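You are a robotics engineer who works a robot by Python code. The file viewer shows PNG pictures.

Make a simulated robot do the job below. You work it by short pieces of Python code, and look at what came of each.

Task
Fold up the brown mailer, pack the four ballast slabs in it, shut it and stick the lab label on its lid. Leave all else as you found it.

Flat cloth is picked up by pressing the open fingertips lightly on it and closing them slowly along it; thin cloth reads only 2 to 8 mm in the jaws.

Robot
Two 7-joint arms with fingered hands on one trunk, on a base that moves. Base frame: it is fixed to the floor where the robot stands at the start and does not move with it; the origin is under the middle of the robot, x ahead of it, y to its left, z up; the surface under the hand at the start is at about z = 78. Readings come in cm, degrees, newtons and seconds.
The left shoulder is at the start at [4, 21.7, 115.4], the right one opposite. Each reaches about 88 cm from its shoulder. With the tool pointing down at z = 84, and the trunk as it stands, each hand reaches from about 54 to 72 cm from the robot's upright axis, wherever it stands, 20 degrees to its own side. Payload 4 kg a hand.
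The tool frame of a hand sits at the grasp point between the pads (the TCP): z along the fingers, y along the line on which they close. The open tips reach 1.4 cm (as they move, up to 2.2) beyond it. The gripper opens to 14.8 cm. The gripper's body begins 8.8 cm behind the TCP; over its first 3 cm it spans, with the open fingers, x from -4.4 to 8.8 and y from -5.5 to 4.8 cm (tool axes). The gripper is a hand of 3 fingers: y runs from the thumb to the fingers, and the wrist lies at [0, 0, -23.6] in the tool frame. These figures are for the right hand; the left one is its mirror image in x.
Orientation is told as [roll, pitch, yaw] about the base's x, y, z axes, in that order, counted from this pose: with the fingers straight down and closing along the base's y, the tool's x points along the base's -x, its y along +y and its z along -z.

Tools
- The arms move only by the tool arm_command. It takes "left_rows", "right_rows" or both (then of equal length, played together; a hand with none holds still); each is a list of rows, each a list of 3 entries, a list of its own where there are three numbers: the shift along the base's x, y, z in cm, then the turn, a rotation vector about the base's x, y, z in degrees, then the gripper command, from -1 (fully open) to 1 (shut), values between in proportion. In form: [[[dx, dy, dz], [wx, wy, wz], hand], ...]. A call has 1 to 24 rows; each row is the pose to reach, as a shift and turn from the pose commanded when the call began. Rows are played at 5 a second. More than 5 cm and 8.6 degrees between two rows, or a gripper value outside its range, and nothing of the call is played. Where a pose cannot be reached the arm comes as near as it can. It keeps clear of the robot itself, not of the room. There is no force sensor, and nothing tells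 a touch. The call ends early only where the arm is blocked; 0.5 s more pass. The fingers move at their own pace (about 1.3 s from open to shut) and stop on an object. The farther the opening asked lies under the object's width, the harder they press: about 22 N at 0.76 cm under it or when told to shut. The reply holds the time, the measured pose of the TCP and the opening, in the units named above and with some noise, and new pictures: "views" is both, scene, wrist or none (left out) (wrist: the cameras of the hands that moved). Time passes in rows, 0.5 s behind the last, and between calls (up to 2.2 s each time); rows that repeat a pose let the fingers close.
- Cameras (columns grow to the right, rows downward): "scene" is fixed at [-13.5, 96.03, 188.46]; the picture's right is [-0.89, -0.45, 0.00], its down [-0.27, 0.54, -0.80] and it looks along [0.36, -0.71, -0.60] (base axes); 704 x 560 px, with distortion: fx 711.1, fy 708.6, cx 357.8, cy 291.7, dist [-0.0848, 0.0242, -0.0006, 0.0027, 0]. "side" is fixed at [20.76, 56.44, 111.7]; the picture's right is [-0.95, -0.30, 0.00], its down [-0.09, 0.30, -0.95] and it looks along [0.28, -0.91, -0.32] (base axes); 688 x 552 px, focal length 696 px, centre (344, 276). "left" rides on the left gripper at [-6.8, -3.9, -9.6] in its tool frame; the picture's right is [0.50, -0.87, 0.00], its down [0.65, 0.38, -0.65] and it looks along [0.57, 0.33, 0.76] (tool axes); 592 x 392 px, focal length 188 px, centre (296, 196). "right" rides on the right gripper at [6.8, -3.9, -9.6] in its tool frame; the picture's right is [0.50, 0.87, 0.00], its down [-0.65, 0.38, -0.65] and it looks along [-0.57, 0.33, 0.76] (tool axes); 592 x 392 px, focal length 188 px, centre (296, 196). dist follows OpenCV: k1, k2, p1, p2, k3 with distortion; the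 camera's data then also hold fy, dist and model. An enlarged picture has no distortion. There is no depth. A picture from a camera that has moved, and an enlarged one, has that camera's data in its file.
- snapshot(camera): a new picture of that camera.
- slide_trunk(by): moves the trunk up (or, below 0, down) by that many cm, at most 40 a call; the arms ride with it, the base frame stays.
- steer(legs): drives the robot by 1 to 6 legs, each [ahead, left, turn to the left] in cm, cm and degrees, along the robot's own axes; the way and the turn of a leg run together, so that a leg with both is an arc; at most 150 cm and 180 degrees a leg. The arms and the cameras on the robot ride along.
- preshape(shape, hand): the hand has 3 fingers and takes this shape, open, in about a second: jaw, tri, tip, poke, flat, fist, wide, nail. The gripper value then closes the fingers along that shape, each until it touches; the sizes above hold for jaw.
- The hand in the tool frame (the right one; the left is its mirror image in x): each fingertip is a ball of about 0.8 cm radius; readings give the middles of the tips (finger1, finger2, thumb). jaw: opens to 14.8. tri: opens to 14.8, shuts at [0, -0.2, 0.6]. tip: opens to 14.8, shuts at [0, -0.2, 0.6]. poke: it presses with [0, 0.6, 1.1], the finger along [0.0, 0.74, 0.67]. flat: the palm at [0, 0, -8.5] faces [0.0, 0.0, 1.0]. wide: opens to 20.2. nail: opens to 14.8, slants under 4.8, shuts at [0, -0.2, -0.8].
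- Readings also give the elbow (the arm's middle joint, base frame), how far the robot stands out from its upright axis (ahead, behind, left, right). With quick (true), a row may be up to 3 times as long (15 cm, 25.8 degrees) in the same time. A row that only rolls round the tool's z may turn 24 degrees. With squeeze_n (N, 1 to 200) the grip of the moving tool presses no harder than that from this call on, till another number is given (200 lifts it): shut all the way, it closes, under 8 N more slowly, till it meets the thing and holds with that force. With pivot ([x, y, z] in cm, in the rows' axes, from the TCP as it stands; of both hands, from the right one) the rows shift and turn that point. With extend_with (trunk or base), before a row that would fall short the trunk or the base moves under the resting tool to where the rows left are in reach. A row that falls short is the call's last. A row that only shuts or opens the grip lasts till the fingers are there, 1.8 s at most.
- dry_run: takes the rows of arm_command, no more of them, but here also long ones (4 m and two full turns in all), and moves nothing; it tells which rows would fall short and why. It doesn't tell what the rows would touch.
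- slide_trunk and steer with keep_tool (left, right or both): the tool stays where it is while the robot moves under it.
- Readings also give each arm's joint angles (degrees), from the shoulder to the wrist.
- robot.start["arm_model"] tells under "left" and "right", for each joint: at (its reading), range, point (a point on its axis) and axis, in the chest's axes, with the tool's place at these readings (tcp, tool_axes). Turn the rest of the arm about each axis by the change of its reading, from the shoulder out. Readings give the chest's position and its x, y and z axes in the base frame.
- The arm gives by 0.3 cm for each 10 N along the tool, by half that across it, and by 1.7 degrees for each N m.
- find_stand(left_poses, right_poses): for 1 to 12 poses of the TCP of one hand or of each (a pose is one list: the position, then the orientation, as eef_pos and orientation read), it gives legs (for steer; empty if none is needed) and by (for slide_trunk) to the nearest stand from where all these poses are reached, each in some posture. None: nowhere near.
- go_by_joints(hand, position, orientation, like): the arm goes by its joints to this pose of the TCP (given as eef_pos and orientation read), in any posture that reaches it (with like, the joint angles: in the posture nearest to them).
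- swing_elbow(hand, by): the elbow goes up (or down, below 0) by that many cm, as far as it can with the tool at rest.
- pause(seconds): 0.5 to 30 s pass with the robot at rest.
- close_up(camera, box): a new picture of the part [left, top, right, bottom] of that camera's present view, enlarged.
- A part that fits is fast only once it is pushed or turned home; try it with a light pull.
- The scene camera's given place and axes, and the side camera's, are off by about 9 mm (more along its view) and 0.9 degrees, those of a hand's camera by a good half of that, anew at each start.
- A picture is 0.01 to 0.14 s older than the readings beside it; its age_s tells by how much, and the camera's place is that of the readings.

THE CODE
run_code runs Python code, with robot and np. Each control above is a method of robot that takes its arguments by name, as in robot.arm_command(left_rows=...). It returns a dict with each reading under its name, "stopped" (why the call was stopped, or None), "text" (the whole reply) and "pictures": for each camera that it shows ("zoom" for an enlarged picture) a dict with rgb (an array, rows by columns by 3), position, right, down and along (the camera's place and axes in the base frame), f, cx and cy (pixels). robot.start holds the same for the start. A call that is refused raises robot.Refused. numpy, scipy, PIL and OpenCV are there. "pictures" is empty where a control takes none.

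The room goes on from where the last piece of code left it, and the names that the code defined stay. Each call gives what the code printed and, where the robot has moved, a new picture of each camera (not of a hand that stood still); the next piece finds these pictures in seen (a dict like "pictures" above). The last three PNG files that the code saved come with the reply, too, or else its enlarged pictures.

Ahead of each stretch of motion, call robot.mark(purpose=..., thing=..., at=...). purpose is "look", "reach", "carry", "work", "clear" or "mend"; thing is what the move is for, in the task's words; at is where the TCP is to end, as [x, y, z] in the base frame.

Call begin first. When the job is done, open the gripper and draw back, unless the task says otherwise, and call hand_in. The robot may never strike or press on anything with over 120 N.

Request:
begin()

```text
The code runs in /workdir/runs/start0.
time_s: 0.0
left_eef_pos: [44.47, -8.71, 107.51]
left_orientation: [0.0, 0.0, -0.1]
left_grip_width: 14.8
left_shape: jaw
left_fingertips: [[-7.13, 4.07, 0.61], [7.12, 4.11, 0.58], [0.05, -8.22, 0.53]]
left_joint angles: [111.5, 0.2, -89.8, 83.0, -106.1, 113.4, -43.9]
left_elbow: [37.89, 19.04, 128.7]
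right_eef_pos: [16.47, -58.8, 105.45]
right_orientation: [0.1, 0.1, 0.0]
right_grip_width: 14.79
right_shape: jaw
right_fingertips: [[7.1, 4.07, 0.58], [-7.09, 4.14, 0.56], [0.0, -8.2, 0.59]]
right_joint angles: [101.4, 24.6, 67.8, 112.9, 28.4, 127.1, -96.3]
right_elbow: [35.0, -39.27, 122.88]
trunk travel left (down, up): [-32.5, 18.1]
robot x, y, heading: [0.14, 0.22, 0.1]
stands out: [53.9, 27.6, 27.6, 67.9]
chest position: [0.58, -0.17, 115.34]
chest axes: [[1.0, 0.0, -0.0042], [0.0, 1.0, 0.0022], [0.0042, -0.0022, 1.0]]
at 0 s; pictures: scene, right, left, side
```

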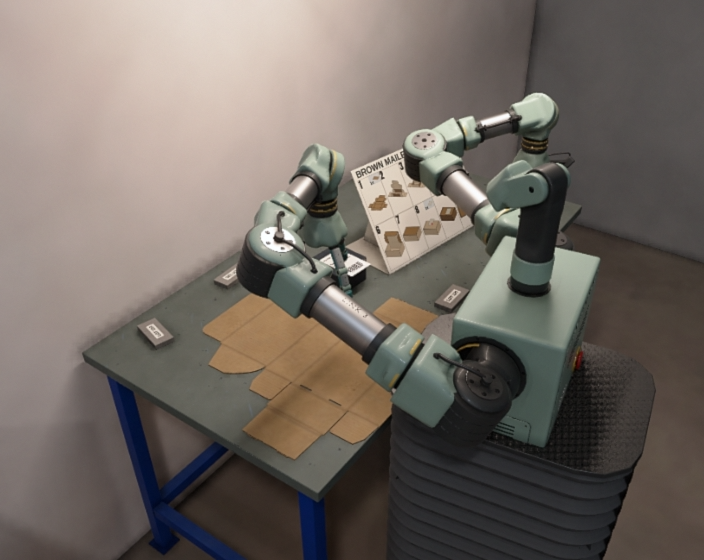

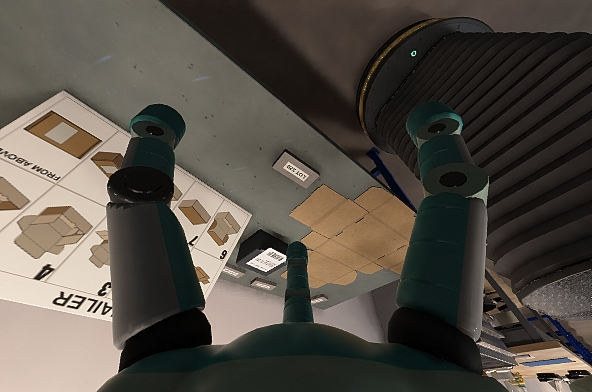

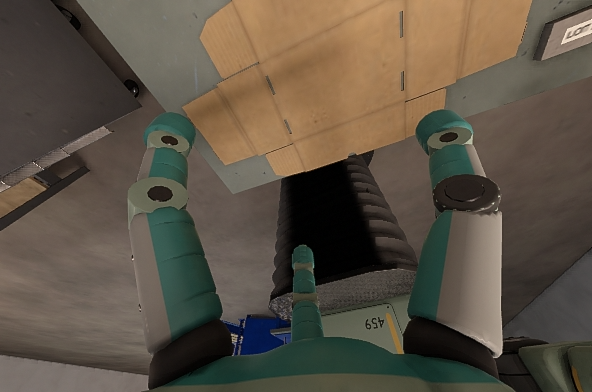

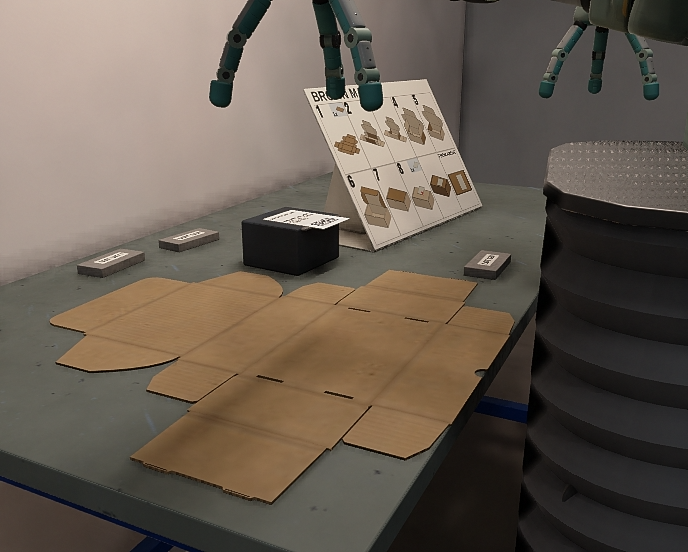

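```python
import json
from PIL import Image
print(robot.start.keys())
print({k:v for k,v in robot.start.items() if k not in('pictures','text')})
r=robot.close_up(camera='side',box=[295,70,495,260])
print(r['pictures'].keys())
Image.fromarray(r['pictures']['zoom']['rgb']).save('a.png')
r=robot.close_up(camera='scene',box=[340,140,490,280])
Image.fromarray(r['pictures']['zoom']['rgb']).save('b.png')
r=robot.close_up(camera='right',box=[0,80,260,330])
Image.fromarray(r['pictures']['zoom']['rgb'][::-1,::-1]).save('c.png')
```

```text
dict_keys(['stopped', 'text', 'time_s', 'left_eef_pos', 'left_orientation', 'left_grip_width', 'left_shape', 'left_fingertips', 'left_joint angles', 'left_elbow', 'right_eef_pos', 'right_orientation', 'right_grip_width', 'right_shape', 'right_fingertips', 'right_joint angles', 'right_elbow', 'trunk travel left (down, up)', 'robot x, y, heading', 'stands out', 'chest position', 'chest axes', 'pictures', 'arm_model'])
{'stopped': None, 'time_s': 0.0, 'left_eef_pos': [44.47, -8.71, 107.51], 'left_orientation': [0.0, 0.0, -0.1], 'left_grip_width': 14.8, 'left_shape': 'jaw', 'left_fingertips': [[-7.13, 4.07, 0.61], [7.12, 4.11, 0.58], [0.05, -8.22, 0.53]], 'left_joint angles': [111.5, 0.2, -89.8, 83.0, -106.1, 113.4, -43.9], 'left_elbow': [37.89, 19.04, 128.7], 'right_eef_pos': [16.47, -58.8, 105.45], 'right_orientation': [0.1, 0.1, 0.0], 'right_grip_width': 14.79, 'right_shape': 'jaw', 'right_fingertips': [[7.1, 4.07, 0.58], [-7.09, 4.14, 0.56], [0.0, -8.2, 0.59]], 'right_joint angles': [101.4, 24.6, 67.8, 112.9, 28.4, 127.1, -96.3], 'right_elbow': [35.0, -39.27, 122.88], 'trunk travel left (down, up)': [-32.5, 18.1], 'robot x, y, heading': [0.14, 0.22, 0.1], 'stands out': [53.9, 27.6, 27.6, 67.9], 'chest position': [0.58, -0.17, 115.34], 'chest axes':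 [[1.0, 0.0, -0.0042], [0.0, 1.0, 0.0022], [0.0042, -0.0022, 1.0]], 'arm_model': {'left': {'at': [111.54, 0.17, -89.78, 83.03, -106.1, 113.4, -43.86], 'range': [[-66.0, 170.0], [-23.0, 147.0], [-147.0, 147.0], [2.0, 144.0], [-164.0, 164.0], [-164.0, 164.0], [-172.0, 172.0]], 'point': [[3.52, 14.89, 0.07], [3.52, 21.9, 0.05], [13.7, 21.95, 4.12], [37.44, 19.04, 13.62], [41.22, 10.59, 15.19], [43.38, -8.15, 16.17], [43.42, -8.17, 10.67]], 'axis': [[0.0, -1.0, 0.0022], [-0.3711, 0.002, 0.9286], [-0.9286, -0.0038, -0.3711], [0.3711, -0.0058, -0.9286], [-0.114, 0.9921, -0.0518], [0.6206, 0.6017, 0.5028], [-0.0074, 0.0034, 1.0]], 'slides': [False, False, False, False, False, False, False], 'tcp': [43.55, -8.23, -7.4], 'tool_axes': [[-1.0, 0.0, -0.0074], [0.0, 1.0, -0.0034], [0.0074, -0.0034, -1.0]]}, 'right': {'at': [101.42, 24.59, 67.84, 112.89, 28.41, 127.09, -96.31], 'range': [[-66.0, 170.0], [-23.0, 147.0], [-147.0, 147.0], [2.0, 144.0], [-164.0, 164.0], [-164.0, 164.0], [-172.0, 172.0]], 'point': [[3.52, -14.39, 0.13], [3.52, -21.41, 0.14], [13.28, -25.96, 2.17], [34.68, -39.12, 7.77], [29.83, -46.71, 10.39], [15.39, -58.3, 14.14], [15.43, -58.32, 8.64]], 'axis': [[0.0, -1.0, 0.0022], [0.2021, -0.0021, -0.9794], [0.8905, -0.4157, 0.1847], [0.0334, -0.3451, -0.938], [-0.7643, -0.6136, 0.1985], [-0.0915, -0.8623, -0.498], [0.0073, -0.0033, -1.0]], 'slides': [False, False, False, False, False, False, False], 'tcp': [15.56, -58.38, -9.43], 'tool_axes': [[-1.0, 0.0, -0.0073], [0.0, 1.0, -0.0033], [0.0073, -0.0033, -1.0]]}}}
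dict_keys(['zoom'])
at 0 s; pictures: a.png, b.png, c.png
```

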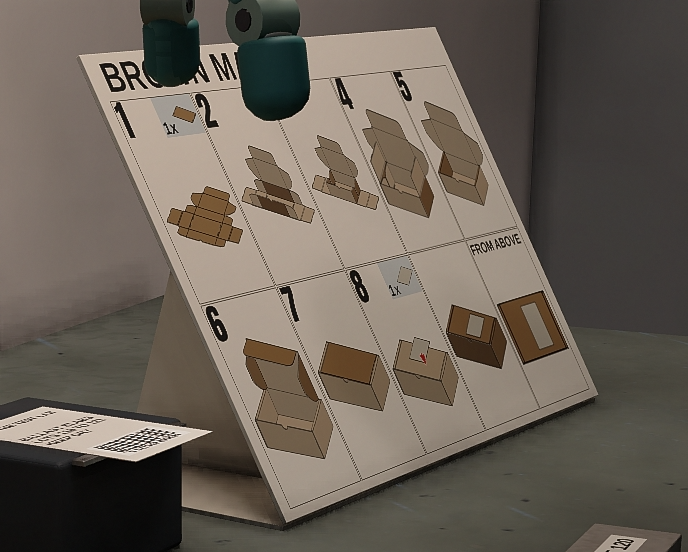

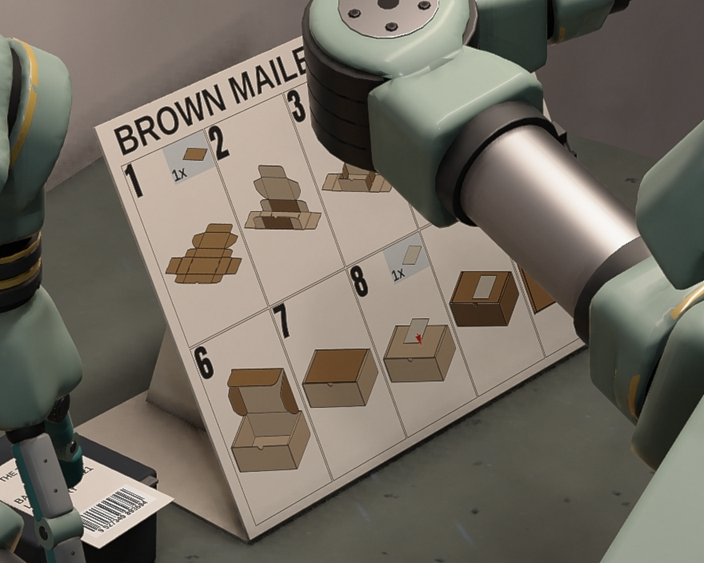

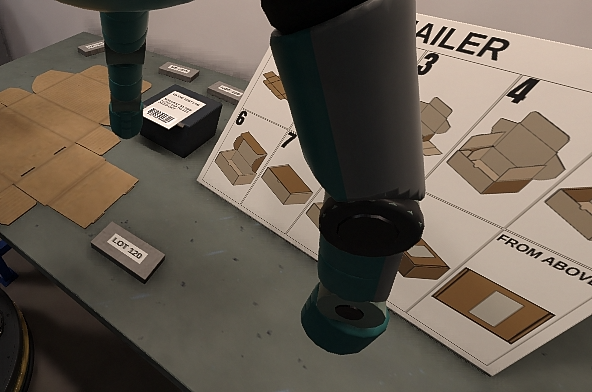

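```python
def zoom(cam,box,name=None,flip=False):
    r=robot.close_up(camera=cam,box=box)
    p=r['pictures']['zoom']
    im=p['rgb'][::-1,::-1] if flip else p['rgb']
    if name: Image.fromarray(np.ascontiguousarray(im)).save(name)
    return p
zoom('side',[325,105,405,175],'a.png')
zoom('side',[385,95,460,160],'b.png')
zoom('side',[355,155,480,240],'c.png');
```

```text
at 0 s; pictures: a.png, b.png, c.png
```

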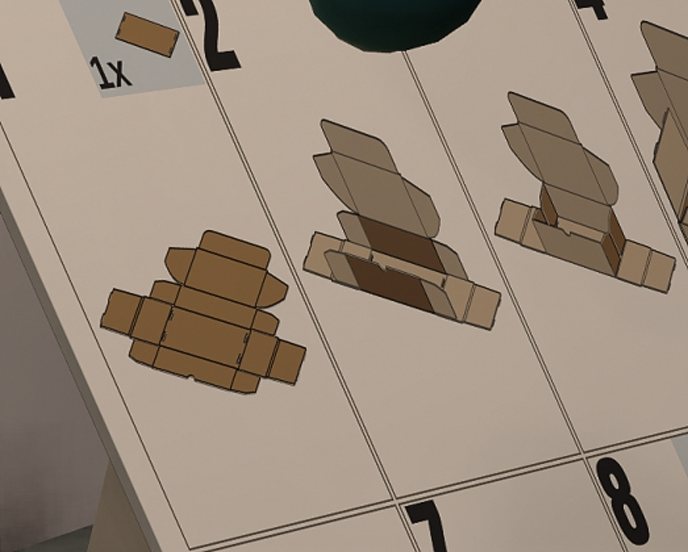

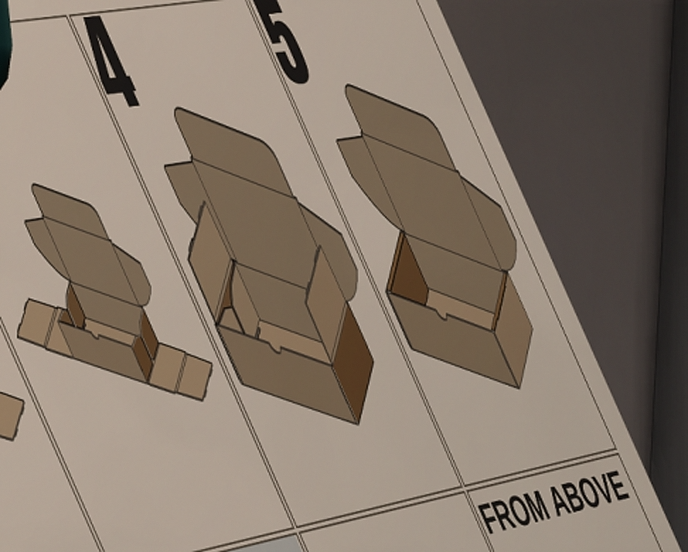

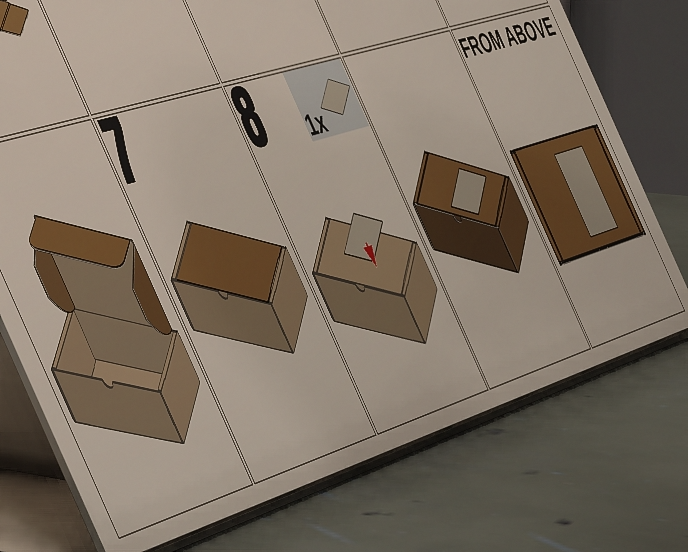

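```python
zoom('right',[0,190,110,290],'a.png',True)
zoom('right',[0,85,130,200],'b.png',True)
zoom('scene',[360,165,430,220],'c.png');
```

```text
at 0 s; pictures: a.png, b.png, c.png
```

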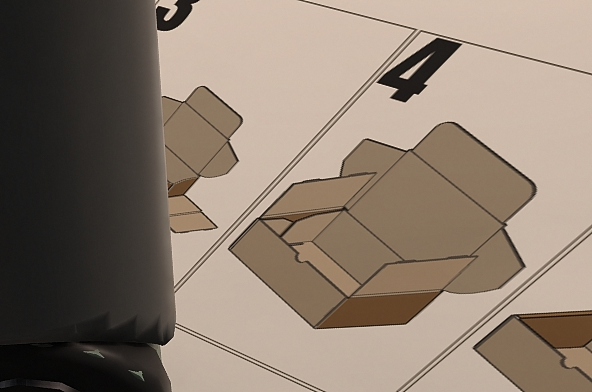

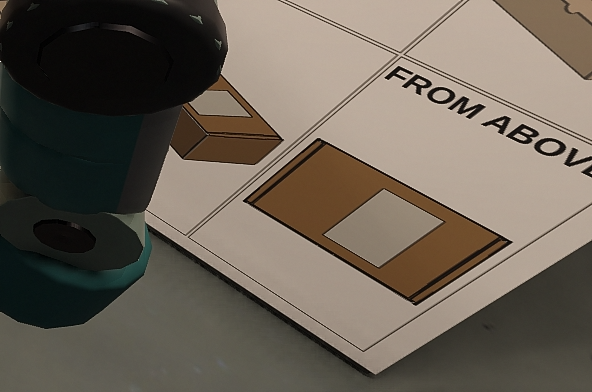

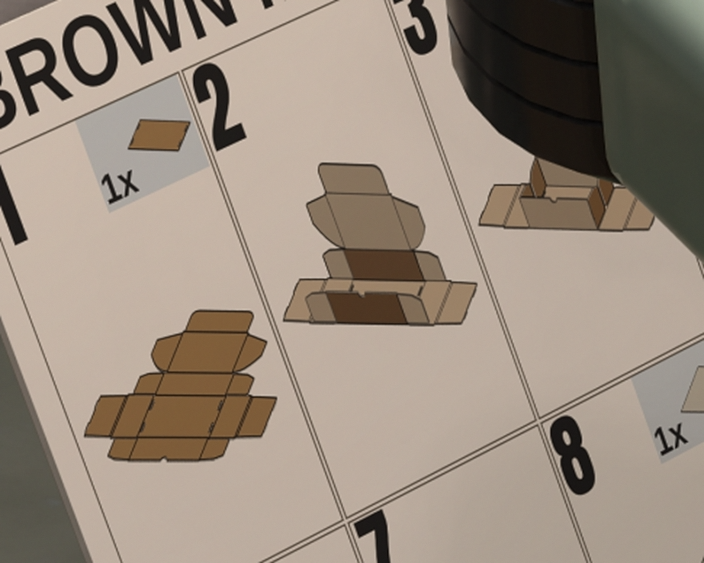

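```python
Z={}
Z['s1']=zoom('side',[30,250,290,460],'a.png')
Z['s2']=zoom('side',[270,240,530,450],'b.png')
Z['s3']=zoom('side',[115,350,455,520],'c.png')
for k,v in robot.start['pictures'].items():
    print(k,{a:(b if a!='rgb' else b.shape) for a,b in v.items()})
print({a:(b if a!='rgb' else b.shape) for a,b in Z['s1'].items()})
```

```text
scene {'position': array([-13.5 ,  96.03, 188.46]), 'right': array([-0.8949, -0.4463,  0.    ]), 'down': array([-0.2684,  0.5381, -0.799 ]), 'along': array([ 0.3566, -0.715 , -0.6013]), 'f': 711.1, 'cx': 357.8, 'cy': 291.7, 'fy': 708.6, 'dist': array([-0.0848,  0.0242, -0.0006,  0.0027,  0.    ]), 'model': 'radial', 'age_s': 0.068, 'rgb': (560, 704, 3)}
right {'position': array([  9.57, -62.78, 115.  ]), 'right': array([-0.4994,  0.8663,  0.0036]), 'down': array([0.6562, 0.3756, 0.6545]), 'along': array([ 0.5657,  0.3292, -0.7561]), 'f': 188.0, 'cx': 296.0, 'cy': 196.0, 'age_s': 0.076, 'rgb': (392, 592, 3)}
left {'position': array([ 51.18, -12.54, 117.03]), 'right': array([-0.4988, -0.8667, -0.0024]), 'down': array([-0.6554,  0.3753,  0.6554]), 'along': array([-0.5672,  0.3284, -0.7553]), 'f': 188.0, 'cx': 296.0, 'cy': 196.0, 'age_s': 0.097, 'rgb': (392, 592, 3)}
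side {'position': array([ 20.76,  56.44, 111.7 ]), 'right': array([-0.9547, -0.2974,  0.    ]), 'down': array([-0.0939,  0.3015, -0.9488]), 'along': array([ 0.2822, -0.9059, -0.3158]), 'f': 696.5, 'cx': 344.0, 'cy': 276.0, 'age_s': 0.082, 'rgb': (552, 688, 3)}
{'position': array([ 20.76,  56.44, 111.7 ]), 'right': array([-0.9547, -0.2974,  0.    ]), 'down': array([-0.0939,  0.3015, -0.9488]), 'along': array([ 0.2822, -0.9059, -0.3158]), 'f': 1830.7, 'cx': 827.7, 'cy': 68.3, 'age_s': 0.082, 'rgb': (552, 688, 3)}
at 0 s; pictures: a.png, b.png, c.png
```

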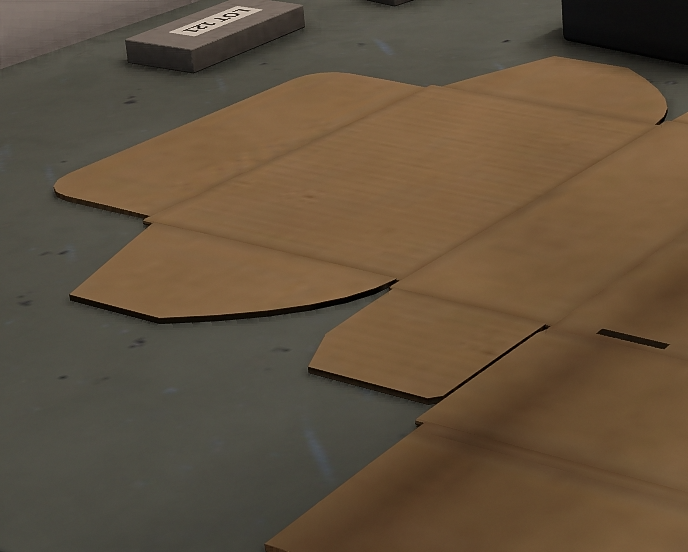

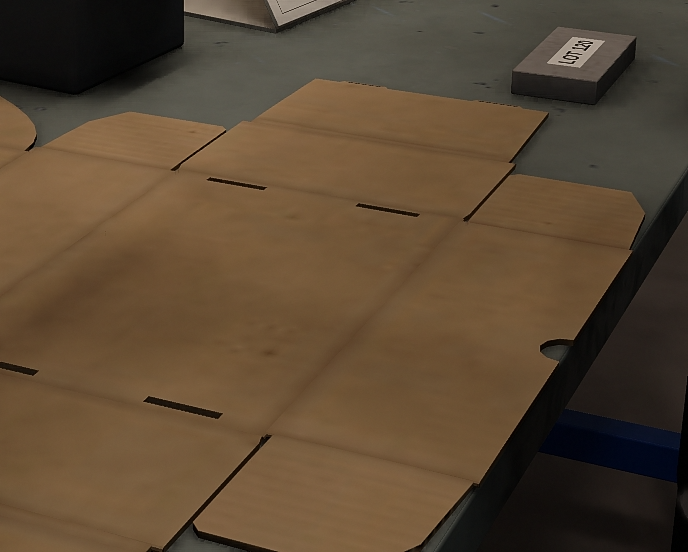

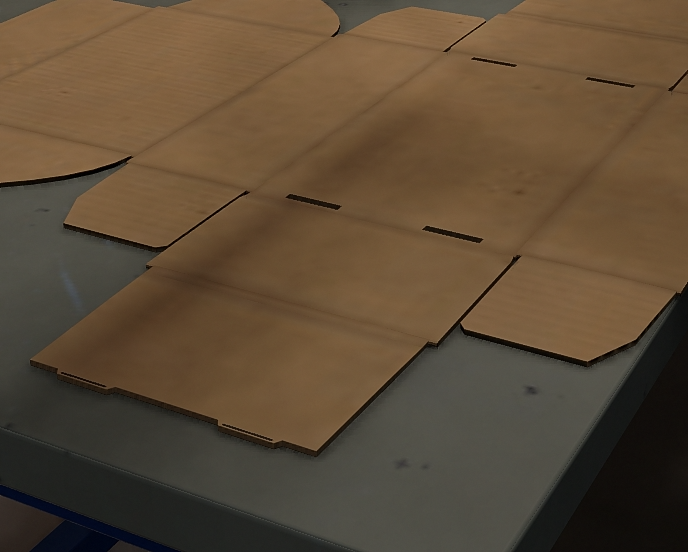

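```python
import cv2
from scipy.spatial.transform import Rotation as Rot
def proj(c,P):
    P=np.asarray(P,float); d=P-c['position']
    X=d@c['right']; Y=d@c['down']; Zz=d@c['along']
    x=X/Zz; y=Y/Zz
    if c.get('dist') is not None:
        k1,k2,p1,p2,k3=c['dist']; r2=x*x+y*y
        s=1+k1*r2+k2*r2**2+k3*r2**3
        x,y=x*s+2*p1*x*y+p2*(r2+2*x*x), y*s+p1*(r2+2*y*y)+2*p2*x*y
    u=c['f']*x+c['cx']; v=c.get('fy',c['f'])*y+c['cy']
    u=np.where(Zz>0,u,-1e4); v=np.where(Zz>0,v,-1e4)
    return np.stack([u,v],-1)
def ray(c,u,v):
    if c.get('dist') is not None:
        K=np.array([[c['f'],0,c['cx']],[0,c.get('fy',c['f']),c['cy']],[0,0,1]])
        x,y=cv2.undistortPoints(np.array([[[u,v]]],float),K,np.array(c['dist']))[0,0]
    else:
        x=(u-c['cx'])/c['f']; y=(v-c['cy'])/c.get('fy',c['f'])
    d=x*c['right']+y*c['down']+c['along']
    return d/np.linalg.norm(d)
def onz(c,u,v,z):
    d=ray(c,u,v); return c['position']+d*(z-c['position'][2])/d[2]
def tri(obs):
    A=np.zeros((3,3)); b=np.zeros(3)
    for c,u,v in obs:
        d=ray(c,u,v); M=np.eye(3)-np.outer(d,d); A+=M; b+=M@c['position']
    P=np.linalg.solve(A,b)
    res=[np.linalg.norm(np.cross(P-c['position'],ray(c,u,v))) for c,u,v in obs]
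    return P,res
def topview(c,z,xr=(20,100),yr=(-50,40),s=10,grid=5):
    # picture: up=+x, left=+y
    xs=np.arange(xr[1],xr[0],-1/s); ys=np.arange(yr[1],yr[0],-1/s)
    X,Y=np.meshgrid(xs,ys,indexing='ij')
    uv=proj(c,np.stack([X,Y,np.full_like(X,z)],-1)).astype(np.float32)
    im=cv2.remap(c['rgb'],uv[...,0]-0.5,uv[...,1]-0.5,cv2.INTER_CUBIC)
    im=np.ascontiguousarray(im)
    if grid:
        o=im.copy()
        for x in np.arange(np.ceil(xr[0]/grid)*grid,xr[1],grid):
            r=int(round((xr[1]-x)*s)); cv2.line(o,(0,r),(im.shape[1],r),(0,255,255),1)
        for y in np.arange(np.ceil(yr[0]/grid)*grid,yr[1],grid):
            r=int(round((yr[1]-y)*s)); cv2.line(o,(r,0),(r,im.shape[0]),(0,255,255),1)
        im=cv2.addWeighted(im,0.8,o,0.2,0)
        for x in np.arange(np.ceil(xr[0]/grid)*grid,xr[1],grid):
            cv2.putText(im,'%g'%x,(2,int((xr[1]-x)*s)+4),0,0.4,(255,255,0),1)
        for y in np.arange(np.ceil(yr[0]/grid)*grid,yr[1],grid):
            cv2.putText(im,'%g'%y,(int((yr[1]-y)*s)-8,12),0,0.4,(255,255,0),1)
    return im
def save(im,n): Image.fromarray(np.ascontiguousarray(im)).save(n)
S0=robot.start['pictures']
save(topview(S0['side'],78.3),'a.png')
save(topview(S0['scene'],78.3),'b.png')
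save(topview(S0['left'],78.3),'c.png')
```

```text
at 0 s; pictures: a.png, b.png, c.png
```

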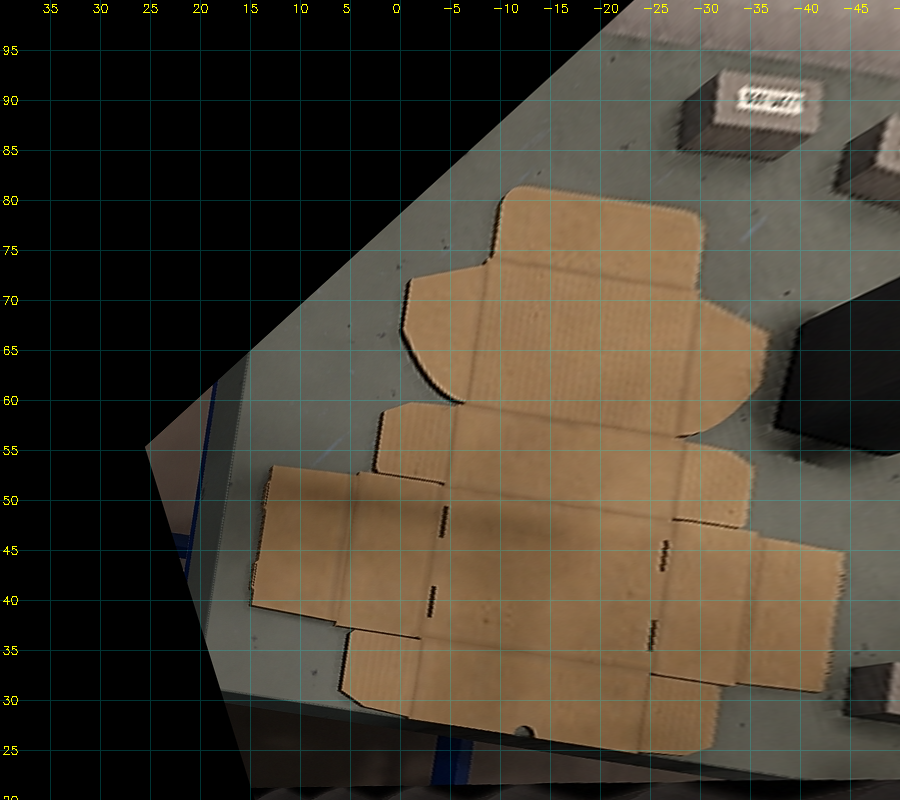

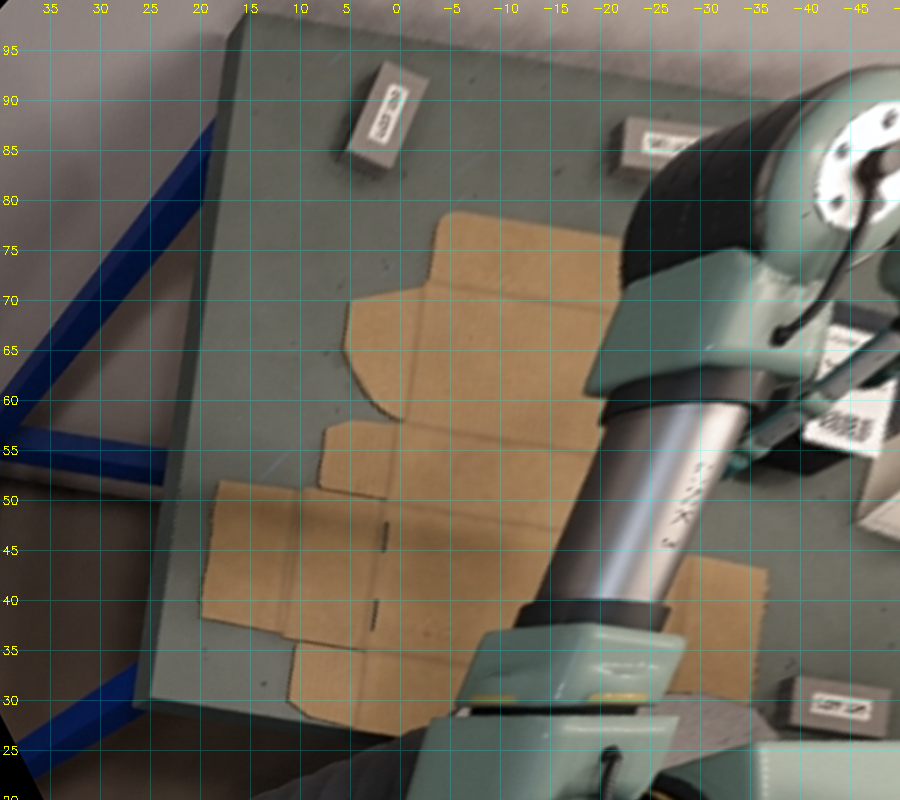

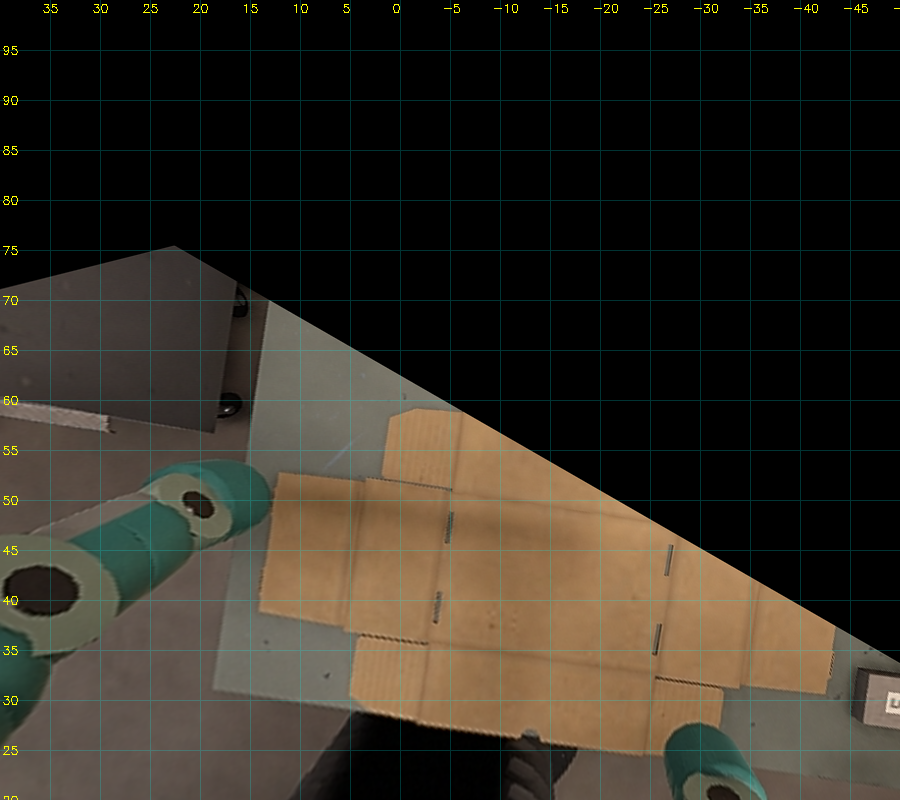

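```python
import time
Z['f1']=zoom('side',[190,0,400,130],'a.png')
Z['lab']=zoom('side',[235,185,360,285],'b.png')
Z['lab2']=zoom('right',[215,215,335,315],'c.png',True)
```

```text
at 0 s; pictures: a.png, b.png, c.png
```

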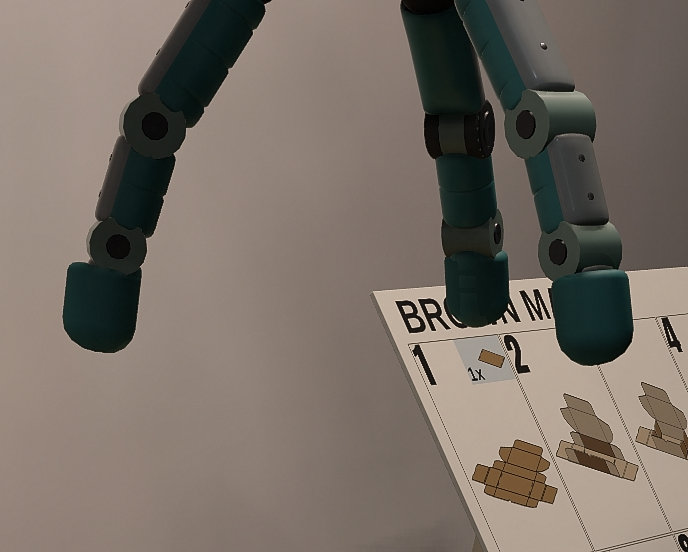

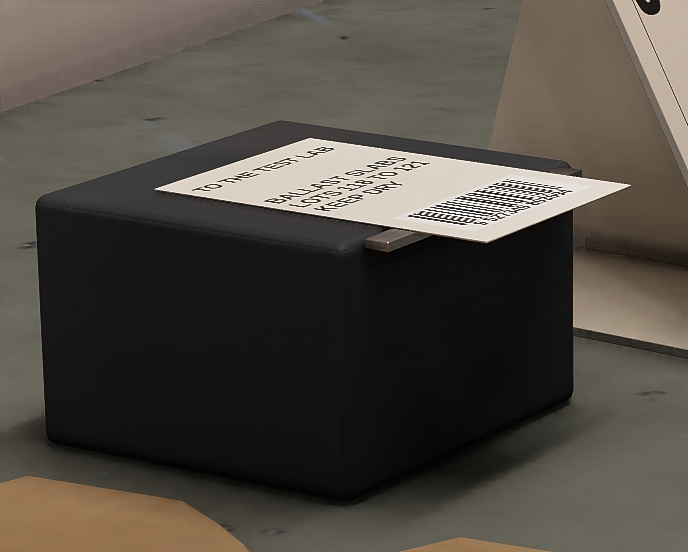

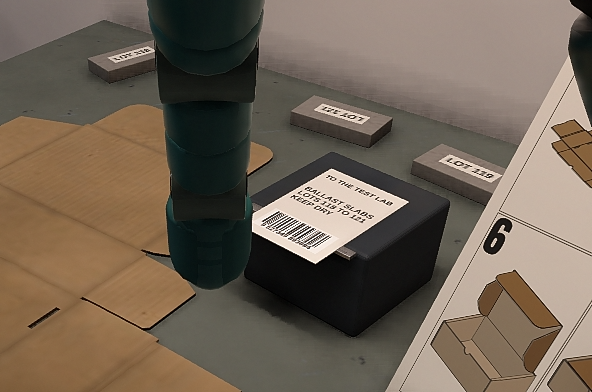

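```python
def mosaic(cam,boxes):
    return [zoom(cam,b) for b in boxes]
def topmos(cs,z,xr,yr,s=10,grid=5):
    xs=xr[1]-(np.arange(int((xr[1]-xr[0])*s))+.5)/s; ys=yr[1]-(np.arange(int((yr[1]-yr[0])*s))+.5)/s
    X,Y=np.meshgrid(xs,ys,indexing='ij'); P=np.stack([X,Y,np.full_like(X,z)],-1)
    out=np.zeros(X.shape+(3,),np.uint8)
    for c in cs:
        uv=proj(c,P).astype(np.float32); h,w=c['rgb'].shape[:2]
        m=(uv[...,0]>1)&(uv[...,0]<w-1)&(uv[...,1]>1)&(uv[...,1]<h-1)
        im=cv2.remap(c['rgb'],uv[...,0]-0.5,uv[...,1]-0.5,cv2.INTER_CUBIC)
        out[m]=im[m]
    if grid:
        o=out.copy()
        for x in np.arange(np.ceil(xr[0]/grid)*grid,xr[1],grid):
            r=int(round((xr[1]-x)*s)); cv2.line(o,(0,r),(o.shape[1],r),(0,255,255),1)
        for y in np.arange(np.ceil(yr[0]/grid)*grid,yr[1],grid):
            r=int(round((yr[1]-y)*s)); cv2.line(o,(r,0),(r,o.shape[0]),(0,255,255),1)
        out=cv2.addWeighted(out,0.85,o,0.15,0)
        for x in np.arange(np.ceil(xr[0]/grid)*grid,xr[1],grid):
            cv2.putText(out,'%g'%x,(2,int((xr[1]-x)*s)+4),0,0.4,(255,255,0),1)
        for y in np.arange(np.ceil(yr[0]/grid)*grid,yr[1],grid):
            cv2.putText(out,'%g'%y,(int((yr[1]-y)*s)-8,12),0,0.4,(255,255,0),1)
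    return out
ML=mosaic('left',[[x,y,x+150,y+99] for x in (170,305,440) for y in (0,90)])
MS=mosaic('side',[[x,y,x+172,y+138] for x in (35,195,355) for y in (255,380)])
MC=mosaic('scene',[[x,y,x+130,y+103] for x in (185,305) for y in (280,370)])
MR=mosaic('right',[[x,y,x+120,y+79] for x in (210,320) for y in (140,210,260)])
save(topmos(ML,78.3,(22,62),(-50,20),16),'a.png')
save(topmos(MS,78.3,(22,84),(-50,20),16),'b.png')
save(topmos(MR,78.3,(22,100),(-65,20),12),'c.png')
```

```text
at 0 s; pictures: a.png, b.png, c.png
```

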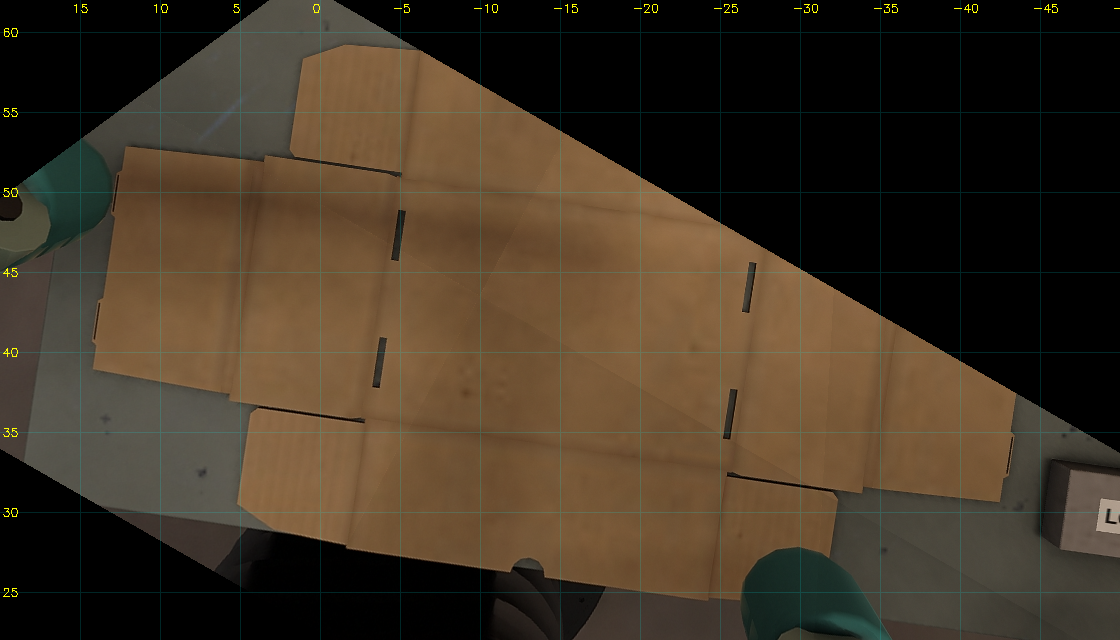

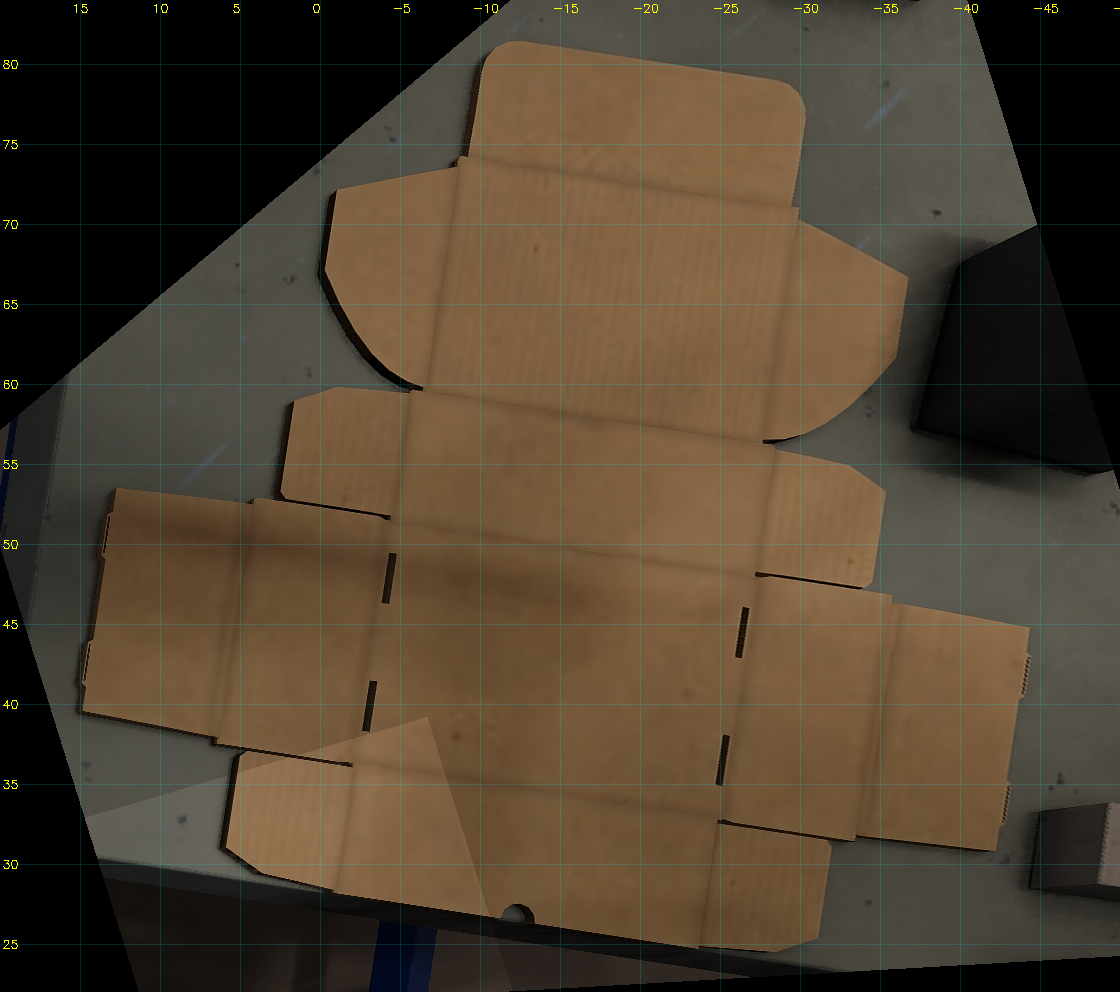

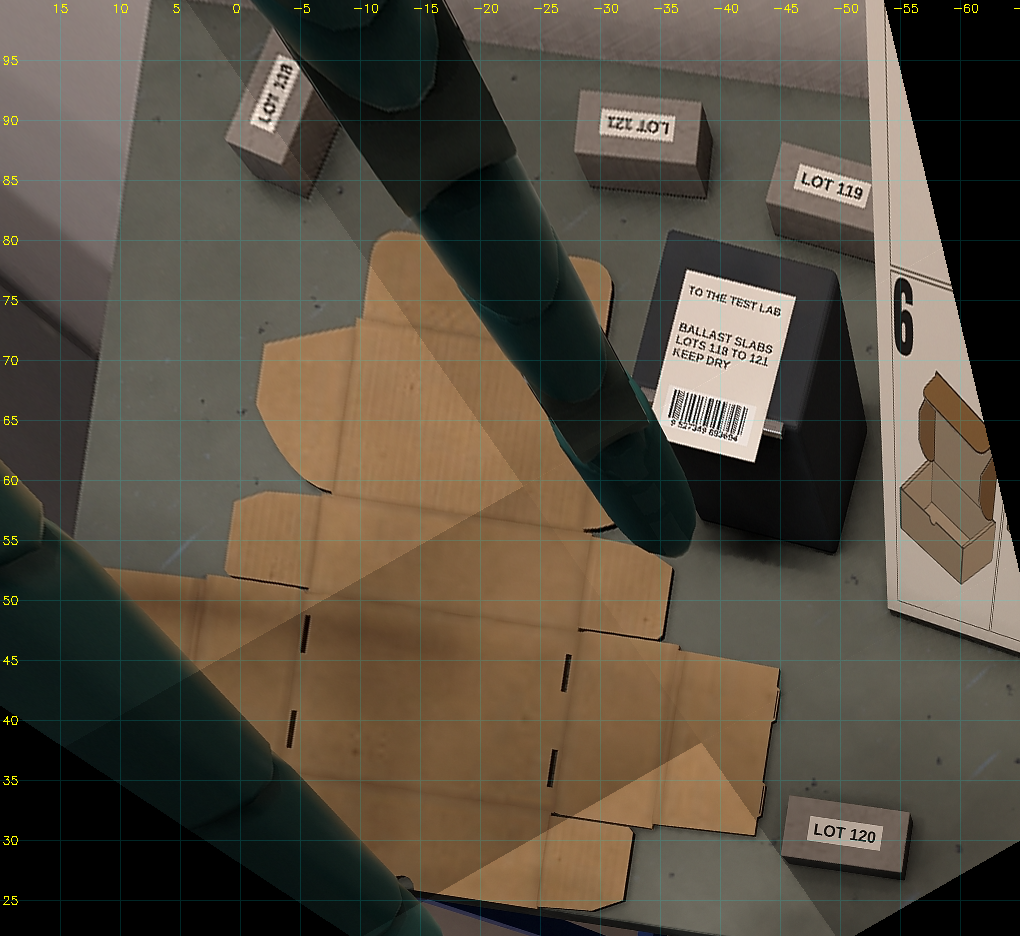

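```python
R0=np.diag([-1.,1.,-1.])
def Rrpy(o): return Rot.from_euler('xyz',o,degrees=True).as_matrix()@R0
def rpyR(R): return Rot.from_matrix(R@R0.T).as_euler('xyz',degrees=True)
def tipsw(st,h,ext=0):
    R=Rrpy(st[h+'_orientation']); T=np.array(st[h+'_fingertips'],float)+[0,0,ext]
    return np.array(st[h+'_eef_pos'])+T@R.T
def draw(c,pts,col=(255,0,0),im=None,r=3):
    im=np.ascontiguousarray(c['rgb'].copy()) if im is None else im
    for p in np.atleast_2d(pts):
        u,v=proj(c,p)
        if abs(u)<5000 and abs(v)<5000: cv2.circle(im,(int(round(u)),int(round(v))),r,col,1)
    return im
st=robot.start
Z['f2']=zoom('side',[530,20,670,130])
Z['f3']=zoom('scene',[300,225,400,305])
save(draw(Z['f1'],tipsw(st,'left',0.8)),'a.png')
save(draw(Z['f2'],tipsw(st,'right',0.8)),'b.png')
print(proj(Z['f1'],tipsw(st,'left',0.8)),proj(Z['f2'],tipsw(st,'right',0.8)))
save(topmos(MC,78.3,(22,84),(-45,25),16),'c.png')
```

```text
[[113.4078049  349.40846756]
 [589.67880128 361.7858069 ]
 [481.51504592 322.06328679]] [[591.32846985 399.46864913]
 [ 86.9413074  389.20613192]
 [321.65308101 368.9414625 ]]
at 0 s; pictures: a.png, b.png, c.png
```

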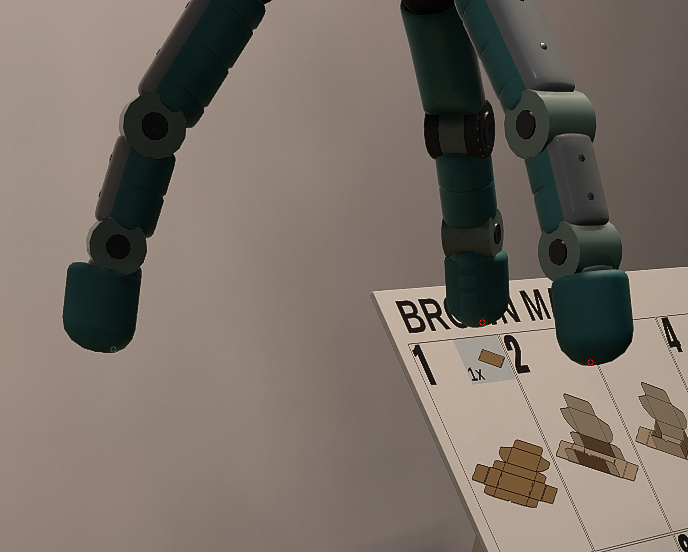

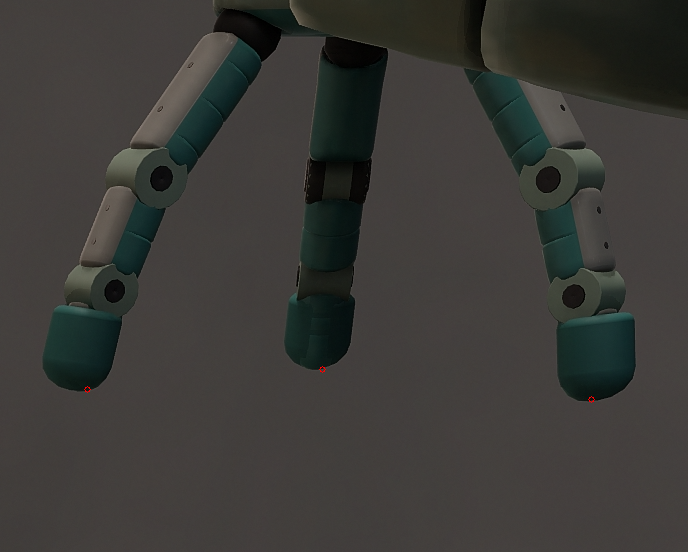

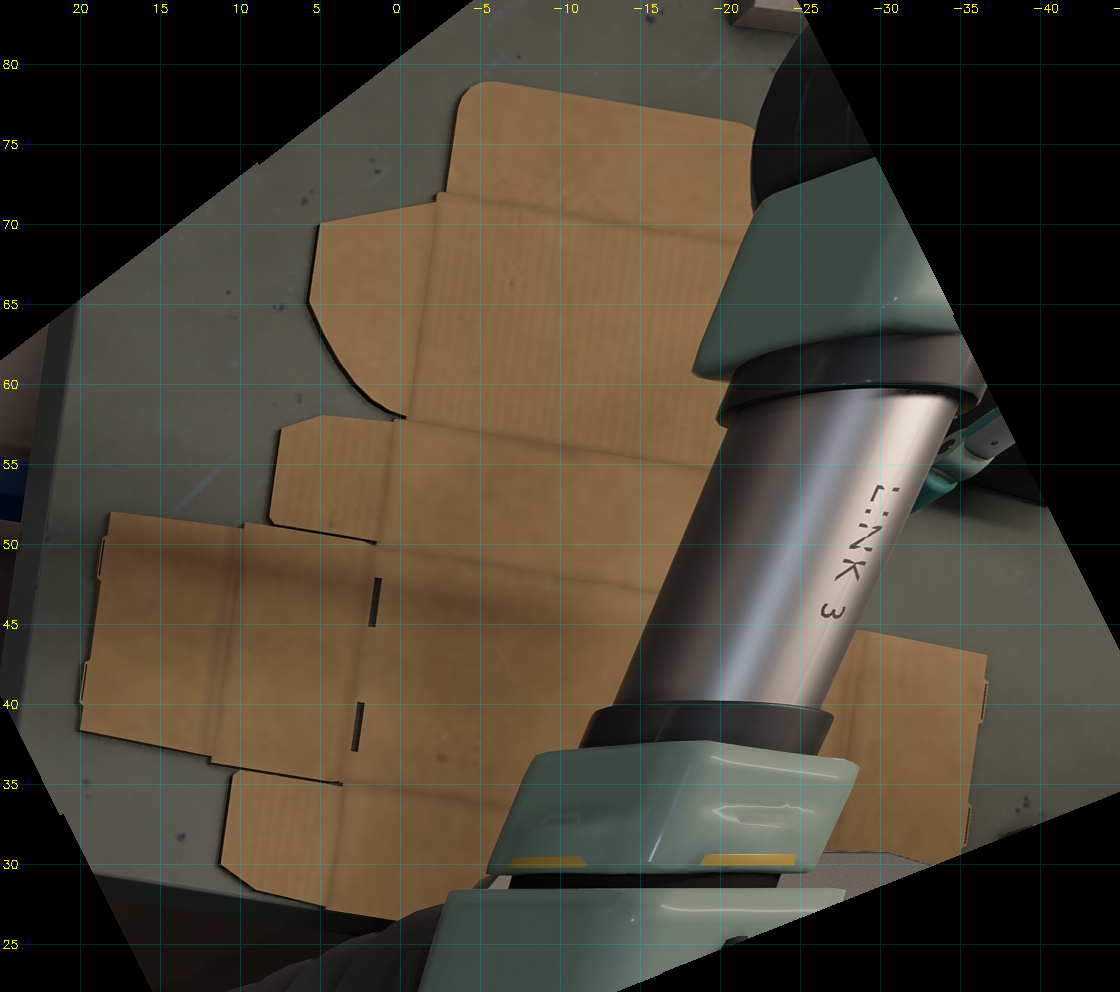

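```python
from scipy.optimize import least_squares
def rect2w(px,xr,yr,s,z=78.3): return np.array([xr[1]-px[1]/s, yr[1]-px[0]/s, z])
PL=dict(sBL=(398.5,235.5),sFL=(379.5,362.5),sBR=(749,287.5),sFR=(730,414),liB=(126,146.5),liF=(93.5,369),loB=(265,156),loF=(230,400.5),roF=(862,492.5),riF=(1000.5,501.5),fL=(346,548.5),fR=(708.5,599.5),e1=(303.5,58.5),e2=(345,44))
PS=dict(sBL=(389,578),sFL=(370,706),sBR=(742,632.5),sFR=(722.5,760),liB=(117,488),liF=(84,711),loB=(254.5,498),loF=(218,743.5),roF=(855,840),roB=(891,595),riF=(996,851),riB=(1029,628),fL=(334,892),fR=(698,947.5),e1=(294,401),e2=(337,386.5),w1=(337,190),w2=(325,270),w3=(908,277),w4=(896,357),lL=(461,156),lR=(798,208))
PR=dict(sBL=(305.5,634),sFL=(292,729),sBR=(566.5,673),sFR=(552.5,768),loB=(206,575),roF=(652,827),roB=(679,645),riF=(755,835),riB=(779,668),e1=(234,502),e2=(266,491.5),w1=(264,344),w2=(256.5,403),lL=(357,318.5))
PC=dict(sBL=(375,602),sFL=(358,727),liB=(111,512),liF=(81,730),loB=(245.5,522),loF=(211.5,762),riB=(987,655),e1=(282,429),e2=(323,415),w1=(320.5,224),w2=(310,301),lL=(438,191.5),fL=(325,908))
obs=[]
for cam,P_,xr,yr,s in (('left',PL,(22,62),(-50,20),16),('side',PS,(22,84),(-50,20),16),('right',PR,(22,100),(-65,20),12),('scene',PC,(22,84),(-45,25),16)):
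    c=dict(S0[cam]); c['dist']=None
    for k,px in P_.items():
        w=rect2w(px,xr,yr,s); d=w-c['position']; 
        obs.append((cam,k,np.array([d@c['right'],d@c['down']])/(d@c['along'])))
names=sorted(PS); cams=['left','side','right','scene']
def corr(c,p):
    # p: shift (3) and turn (3, deg) in the camera's own axes
    c=dict(c); A=np.stack([c['right'],c['down'],c['along']],1)
    U,_,Vt=np.linalg.svd(A); A=U@Vt
    c['position']=c['position']+A@p[:3]
    A=A@Rot.from_rotvec(p[3:],degrees=True).as_matrix()
    c['right'],c['down'],c['along']=A.T
    return c
tipobs=[(Z['f1'],tipsw(st,'left',0.8),[(101,352),(592,364),(477,326)]),(Z['f2'],tipsw(st,'right',0.8),[(595,401),(77,390),(317,369)])]
sig={'left':(.5,.5),'right':(.5,.5),'side':(.9,.9),'scene':(1.2,1.2)}
def resid(x):
    cp={c:x[6*i:6*i+6] for i,c in enumerate(cams)}; zt=x[24]; pts=x[25:].reshape(-1,2)
    C={c:corr(S0[c],cp[c]) for c in cams}; r=[]
    for cam,k,n in obs:
        c=C[cam]; w=np.r_[pts[names.index(k)],zt]; d=w-c['position']
        r+=list((np.array([d@c['right'],d@c['down']])/(d@c['along'])-n)*np.linalg.norm(d)/0.05)
    for c,P,uv in tipobs:
        cc=corr(c,cp['side']); e=(proj(cc,P)-uv)/c['f']*np.linalg.norm(P-c['position'],axis=1)[:,None]
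        r+=list(e.ravel()/0.15)
    for c in cams: r+=list(cp[c][:3]/sig[c][0]*1.5)+list(cp[c][3:]/sig[c][1]*1.5)
    r.append((zt-78.3)/0.6)
    return np.array(r)
x0=np.r_[np.zeros(24),78.3,np.array([rect2w(PS[k],(22,84),(-50,20),16)[:2] for k in names]).ravel()]
sol=least_squares(resid,x0); x=sol.x
np.set_printoptions(precision=2,suppress=True,linewidth=150)
CP={c:x[6*i:6*i+6] for i,c in enumerate(cams)}
print(CP,x[24],np.sqrt(np.mean(sol.fun**2)))
PT={k:p for k,p in zip(names,x[25:].reshape(-1,2))}
cov=np.linalg.inv(sol.jac.T@sol.jac); print(np.sqrt(np.diag(cov))[24:29])
O=np.mean([PT[k] for k in('sBL','sFL','sBR','sFR')],0)
v=(PT['liB']+PT['liF']-PT['riB']-PT['riF']); yaw=np.degrees(np.arctan2(-v[0],v[1])); print(O,yaw)
Rb=Rot.from_euler('z',yaw,degrees=True).as_matrix()[:2,:2]
for k in names: print(k,PT[k],(PT[k]-O)@Rb)
```

```text
{'left': array([-0.43, -0.15, -0.41,  0.13, -0.07,  0.44]), 'side': array([ 0.11, -0.18,  0.25, -0.05,  0.04,  0.03]), 'right': array([-0.01,  0.27, -0.22,  0.05, -0.04,  0.3 ]), 'scene': array([ 1.21, -0.95,  0.99,  1.2 ,  0.22,  0.13])} 78.2240997923045 0.5152610657884199
[0.11 0.13 0.21 0.13 0.21]
[ 42.15 -15.24] -8.812706704953154
e1 [59.01  1.08] [14.16 18.71]
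e2 [59.9  -1.57] [15.45 16.23]
fL [28.21 -1.38] [-15.9   11.56]
fR [ 24.73 -24.21] [-15.84 -11.53]
lL [74.38 -9.35] [30.94 10.76]
lR [ 71.05 -30.44] [ 30.88 -10.59]
liB [53.56 12.22] [ 7.06 28.89]
liF [39.59 14.32] [-7.06 28.82]
loB [52.92  3.55] [ 7.76 20.22]
loF [37.55  5.86] [-7.78 20.15]
riB [ 44.7  -44.84] [  7.05 -28.85]
riF [ 30.75 -42.73] [ -7.06 -28.91]
roB [ 46.79 -36.34] [  7.81 -20.14]
roF [ 31.43 -33.96] [ -7.73 -20.14]
sBL [47.87 -4.83] [ 4.05 11.17]
sBR [ 44.42 -26.89] [  4.03 -11.16]
sFL [39.87 -3.62] [-4.04 11.14]
sFR [ 36.45 -25.64] [ -4.04 -11.15]
w1 [72.22 -1.58] [27.62 18.11]
w2 [67.26 -0.87] [22.61 18.05]
w3 [ 66.71 -37.32] [ 27.65 -18.05]
w4 [ 61.7  -36.56] [ 22.58 -18.07]
at 0 s; pictures: none, as the robot has not moved
```

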